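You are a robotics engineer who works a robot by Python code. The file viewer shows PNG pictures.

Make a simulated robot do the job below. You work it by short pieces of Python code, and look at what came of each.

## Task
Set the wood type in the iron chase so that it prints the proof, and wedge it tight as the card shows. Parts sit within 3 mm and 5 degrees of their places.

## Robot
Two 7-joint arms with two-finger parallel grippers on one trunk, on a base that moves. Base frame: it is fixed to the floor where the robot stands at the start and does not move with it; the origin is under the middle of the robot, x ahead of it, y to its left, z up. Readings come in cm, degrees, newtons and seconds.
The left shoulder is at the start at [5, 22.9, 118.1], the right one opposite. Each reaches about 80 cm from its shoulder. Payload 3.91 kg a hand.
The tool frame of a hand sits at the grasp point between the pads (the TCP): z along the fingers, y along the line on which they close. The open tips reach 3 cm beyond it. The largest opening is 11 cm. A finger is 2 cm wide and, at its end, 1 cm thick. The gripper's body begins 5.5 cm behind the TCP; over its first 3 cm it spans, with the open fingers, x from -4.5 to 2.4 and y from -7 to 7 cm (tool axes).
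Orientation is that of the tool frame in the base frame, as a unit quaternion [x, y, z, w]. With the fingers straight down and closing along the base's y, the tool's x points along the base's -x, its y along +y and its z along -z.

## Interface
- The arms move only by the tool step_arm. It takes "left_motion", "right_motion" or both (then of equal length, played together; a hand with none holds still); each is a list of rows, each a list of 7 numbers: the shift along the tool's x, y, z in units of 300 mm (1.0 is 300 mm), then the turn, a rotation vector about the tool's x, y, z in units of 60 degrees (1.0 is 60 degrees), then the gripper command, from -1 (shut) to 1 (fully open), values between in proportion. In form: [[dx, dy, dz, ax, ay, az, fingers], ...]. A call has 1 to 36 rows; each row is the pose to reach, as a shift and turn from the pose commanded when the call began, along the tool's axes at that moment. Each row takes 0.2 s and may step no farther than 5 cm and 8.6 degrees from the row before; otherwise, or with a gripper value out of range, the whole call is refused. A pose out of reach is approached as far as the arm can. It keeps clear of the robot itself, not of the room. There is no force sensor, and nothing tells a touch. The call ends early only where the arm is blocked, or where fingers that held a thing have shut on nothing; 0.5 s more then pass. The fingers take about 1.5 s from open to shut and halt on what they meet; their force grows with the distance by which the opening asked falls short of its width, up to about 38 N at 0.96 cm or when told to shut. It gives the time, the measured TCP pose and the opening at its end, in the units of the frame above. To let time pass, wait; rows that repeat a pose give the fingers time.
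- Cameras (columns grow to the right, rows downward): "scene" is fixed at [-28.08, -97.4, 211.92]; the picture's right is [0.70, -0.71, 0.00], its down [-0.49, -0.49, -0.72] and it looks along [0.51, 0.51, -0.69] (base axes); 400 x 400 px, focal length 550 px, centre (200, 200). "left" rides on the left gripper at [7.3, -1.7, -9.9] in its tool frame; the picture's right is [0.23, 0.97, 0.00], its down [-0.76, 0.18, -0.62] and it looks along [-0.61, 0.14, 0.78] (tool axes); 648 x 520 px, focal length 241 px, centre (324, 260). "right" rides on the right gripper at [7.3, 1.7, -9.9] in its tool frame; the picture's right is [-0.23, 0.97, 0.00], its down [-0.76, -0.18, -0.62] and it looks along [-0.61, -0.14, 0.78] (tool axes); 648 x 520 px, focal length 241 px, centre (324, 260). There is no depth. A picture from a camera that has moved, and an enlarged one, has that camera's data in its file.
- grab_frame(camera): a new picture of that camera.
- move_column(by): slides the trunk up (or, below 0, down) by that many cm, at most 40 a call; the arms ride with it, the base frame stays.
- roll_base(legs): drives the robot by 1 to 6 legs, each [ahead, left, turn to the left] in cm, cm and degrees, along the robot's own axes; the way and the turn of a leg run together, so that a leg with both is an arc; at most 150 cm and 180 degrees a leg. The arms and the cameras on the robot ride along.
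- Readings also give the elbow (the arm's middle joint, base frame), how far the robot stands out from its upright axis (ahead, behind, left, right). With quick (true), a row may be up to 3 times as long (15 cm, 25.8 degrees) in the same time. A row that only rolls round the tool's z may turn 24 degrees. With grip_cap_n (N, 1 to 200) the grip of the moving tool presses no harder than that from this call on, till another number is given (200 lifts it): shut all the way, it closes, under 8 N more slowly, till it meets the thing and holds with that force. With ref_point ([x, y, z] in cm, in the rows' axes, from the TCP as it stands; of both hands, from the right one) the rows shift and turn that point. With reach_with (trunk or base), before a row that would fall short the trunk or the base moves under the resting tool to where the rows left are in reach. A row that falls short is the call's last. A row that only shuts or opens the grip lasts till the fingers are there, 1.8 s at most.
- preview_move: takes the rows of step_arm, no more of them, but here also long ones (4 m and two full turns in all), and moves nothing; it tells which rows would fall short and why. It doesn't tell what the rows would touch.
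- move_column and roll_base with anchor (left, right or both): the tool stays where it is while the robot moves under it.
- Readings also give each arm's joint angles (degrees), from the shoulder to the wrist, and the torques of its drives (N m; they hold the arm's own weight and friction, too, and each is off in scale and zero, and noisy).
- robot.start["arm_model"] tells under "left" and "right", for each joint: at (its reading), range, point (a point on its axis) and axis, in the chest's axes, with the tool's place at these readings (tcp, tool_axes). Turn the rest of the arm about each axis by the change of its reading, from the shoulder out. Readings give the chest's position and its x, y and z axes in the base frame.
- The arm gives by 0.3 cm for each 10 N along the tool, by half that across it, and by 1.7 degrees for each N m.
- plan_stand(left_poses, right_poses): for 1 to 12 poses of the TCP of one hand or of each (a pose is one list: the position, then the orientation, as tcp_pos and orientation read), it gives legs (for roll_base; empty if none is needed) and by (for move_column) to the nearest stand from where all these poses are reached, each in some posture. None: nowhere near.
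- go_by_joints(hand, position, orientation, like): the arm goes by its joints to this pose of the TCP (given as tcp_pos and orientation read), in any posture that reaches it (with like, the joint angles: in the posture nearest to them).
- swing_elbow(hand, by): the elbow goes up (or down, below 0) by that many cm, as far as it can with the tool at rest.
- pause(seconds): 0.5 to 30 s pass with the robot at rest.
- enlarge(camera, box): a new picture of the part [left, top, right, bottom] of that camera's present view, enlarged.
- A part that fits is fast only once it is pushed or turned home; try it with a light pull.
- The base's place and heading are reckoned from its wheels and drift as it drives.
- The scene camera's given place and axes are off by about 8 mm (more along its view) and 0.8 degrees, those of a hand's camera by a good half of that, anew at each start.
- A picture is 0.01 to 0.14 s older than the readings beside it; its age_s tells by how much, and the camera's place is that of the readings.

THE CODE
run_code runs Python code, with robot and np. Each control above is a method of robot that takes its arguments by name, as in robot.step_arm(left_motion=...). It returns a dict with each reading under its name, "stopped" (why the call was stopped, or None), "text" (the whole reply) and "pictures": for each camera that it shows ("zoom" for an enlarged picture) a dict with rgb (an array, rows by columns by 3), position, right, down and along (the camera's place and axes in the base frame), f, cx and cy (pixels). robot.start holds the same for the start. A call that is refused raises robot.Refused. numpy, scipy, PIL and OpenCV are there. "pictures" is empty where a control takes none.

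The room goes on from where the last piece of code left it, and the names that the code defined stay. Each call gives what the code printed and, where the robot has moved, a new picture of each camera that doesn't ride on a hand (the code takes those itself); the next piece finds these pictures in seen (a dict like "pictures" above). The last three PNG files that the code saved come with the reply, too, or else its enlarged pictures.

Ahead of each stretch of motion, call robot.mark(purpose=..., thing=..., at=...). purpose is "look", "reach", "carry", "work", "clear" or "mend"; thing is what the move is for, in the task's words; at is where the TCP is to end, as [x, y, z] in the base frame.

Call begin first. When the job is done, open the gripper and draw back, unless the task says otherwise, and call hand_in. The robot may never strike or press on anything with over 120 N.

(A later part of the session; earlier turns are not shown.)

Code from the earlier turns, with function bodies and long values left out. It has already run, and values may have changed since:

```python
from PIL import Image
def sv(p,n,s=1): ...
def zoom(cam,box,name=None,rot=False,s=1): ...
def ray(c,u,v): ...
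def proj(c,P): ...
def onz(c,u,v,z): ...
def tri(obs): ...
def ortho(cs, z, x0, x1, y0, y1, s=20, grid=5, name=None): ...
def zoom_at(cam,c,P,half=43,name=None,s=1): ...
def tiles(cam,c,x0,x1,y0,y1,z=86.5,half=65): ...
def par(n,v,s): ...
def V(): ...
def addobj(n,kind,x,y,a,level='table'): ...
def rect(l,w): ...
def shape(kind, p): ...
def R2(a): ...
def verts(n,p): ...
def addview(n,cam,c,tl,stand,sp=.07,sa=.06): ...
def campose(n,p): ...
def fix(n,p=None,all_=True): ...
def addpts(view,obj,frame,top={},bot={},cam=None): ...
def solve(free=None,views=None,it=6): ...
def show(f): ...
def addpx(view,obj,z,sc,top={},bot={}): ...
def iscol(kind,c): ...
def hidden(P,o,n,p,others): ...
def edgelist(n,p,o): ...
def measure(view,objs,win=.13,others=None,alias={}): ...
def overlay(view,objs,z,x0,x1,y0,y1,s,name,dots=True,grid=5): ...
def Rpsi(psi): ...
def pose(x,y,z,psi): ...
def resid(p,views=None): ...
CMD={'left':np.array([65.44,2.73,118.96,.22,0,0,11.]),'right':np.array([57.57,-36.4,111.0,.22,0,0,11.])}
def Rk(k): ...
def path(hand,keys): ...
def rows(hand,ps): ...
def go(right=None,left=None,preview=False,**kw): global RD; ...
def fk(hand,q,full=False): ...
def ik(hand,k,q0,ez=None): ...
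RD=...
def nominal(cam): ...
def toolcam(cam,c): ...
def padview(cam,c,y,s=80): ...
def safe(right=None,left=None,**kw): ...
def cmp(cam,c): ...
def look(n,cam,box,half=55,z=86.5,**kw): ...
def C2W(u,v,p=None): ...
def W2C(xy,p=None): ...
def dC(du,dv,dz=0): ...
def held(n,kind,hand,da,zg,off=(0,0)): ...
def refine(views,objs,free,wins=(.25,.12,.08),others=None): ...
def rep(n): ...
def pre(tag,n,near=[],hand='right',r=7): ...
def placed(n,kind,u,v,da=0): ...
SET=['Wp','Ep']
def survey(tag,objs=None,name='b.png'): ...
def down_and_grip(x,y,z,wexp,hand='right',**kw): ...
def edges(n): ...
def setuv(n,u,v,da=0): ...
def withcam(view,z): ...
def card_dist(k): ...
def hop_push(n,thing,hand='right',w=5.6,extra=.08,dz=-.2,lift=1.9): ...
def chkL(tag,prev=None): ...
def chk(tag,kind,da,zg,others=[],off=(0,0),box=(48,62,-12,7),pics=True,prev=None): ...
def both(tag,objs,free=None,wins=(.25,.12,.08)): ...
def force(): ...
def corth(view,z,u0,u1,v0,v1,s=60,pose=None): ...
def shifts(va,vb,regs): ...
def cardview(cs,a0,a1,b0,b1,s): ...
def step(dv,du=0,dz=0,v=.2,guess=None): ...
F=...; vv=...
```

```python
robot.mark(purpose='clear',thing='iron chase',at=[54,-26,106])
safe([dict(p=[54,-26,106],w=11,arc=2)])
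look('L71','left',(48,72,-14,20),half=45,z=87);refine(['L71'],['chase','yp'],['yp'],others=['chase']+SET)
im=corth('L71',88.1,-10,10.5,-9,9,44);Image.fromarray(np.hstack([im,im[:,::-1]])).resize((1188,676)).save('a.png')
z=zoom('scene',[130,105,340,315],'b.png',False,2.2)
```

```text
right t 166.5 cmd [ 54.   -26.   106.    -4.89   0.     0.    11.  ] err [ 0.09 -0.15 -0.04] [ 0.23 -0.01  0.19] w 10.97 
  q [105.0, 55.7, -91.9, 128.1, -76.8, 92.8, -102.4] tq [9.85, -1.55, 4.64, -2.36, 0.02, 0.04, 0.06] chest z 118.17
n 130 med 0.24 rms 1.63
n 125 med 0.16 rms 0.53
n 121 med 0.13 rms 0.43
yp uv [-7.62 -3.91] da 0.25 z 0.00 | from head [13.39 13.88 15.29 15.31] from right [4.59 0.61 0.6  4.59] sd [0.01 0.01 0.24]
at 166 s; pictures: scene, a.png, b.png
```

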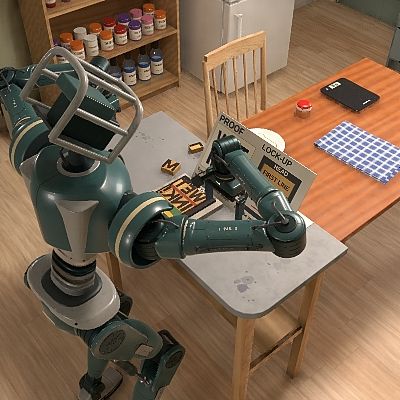

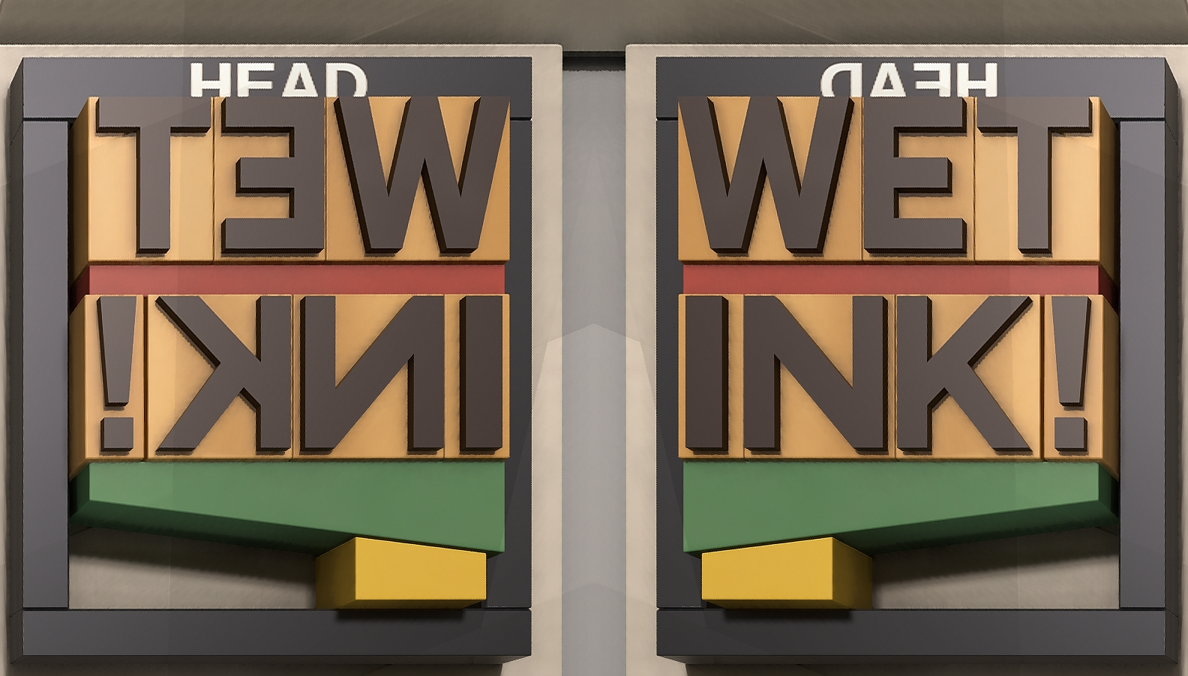

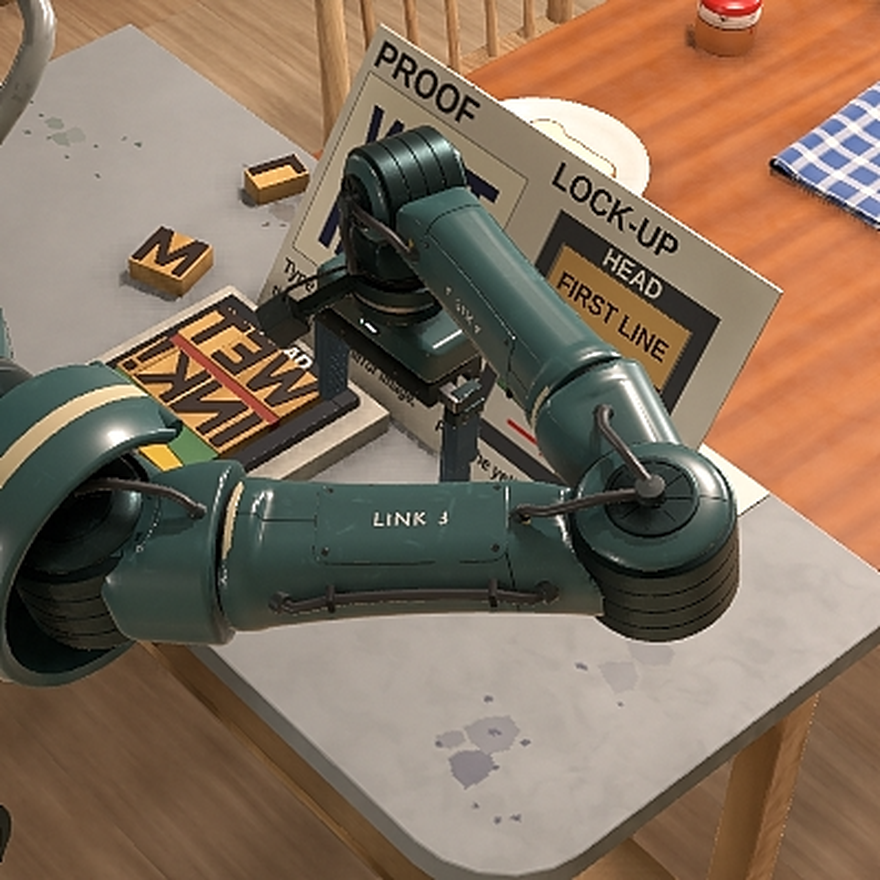

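Request:
hand_in()

```text
Handed in.
```

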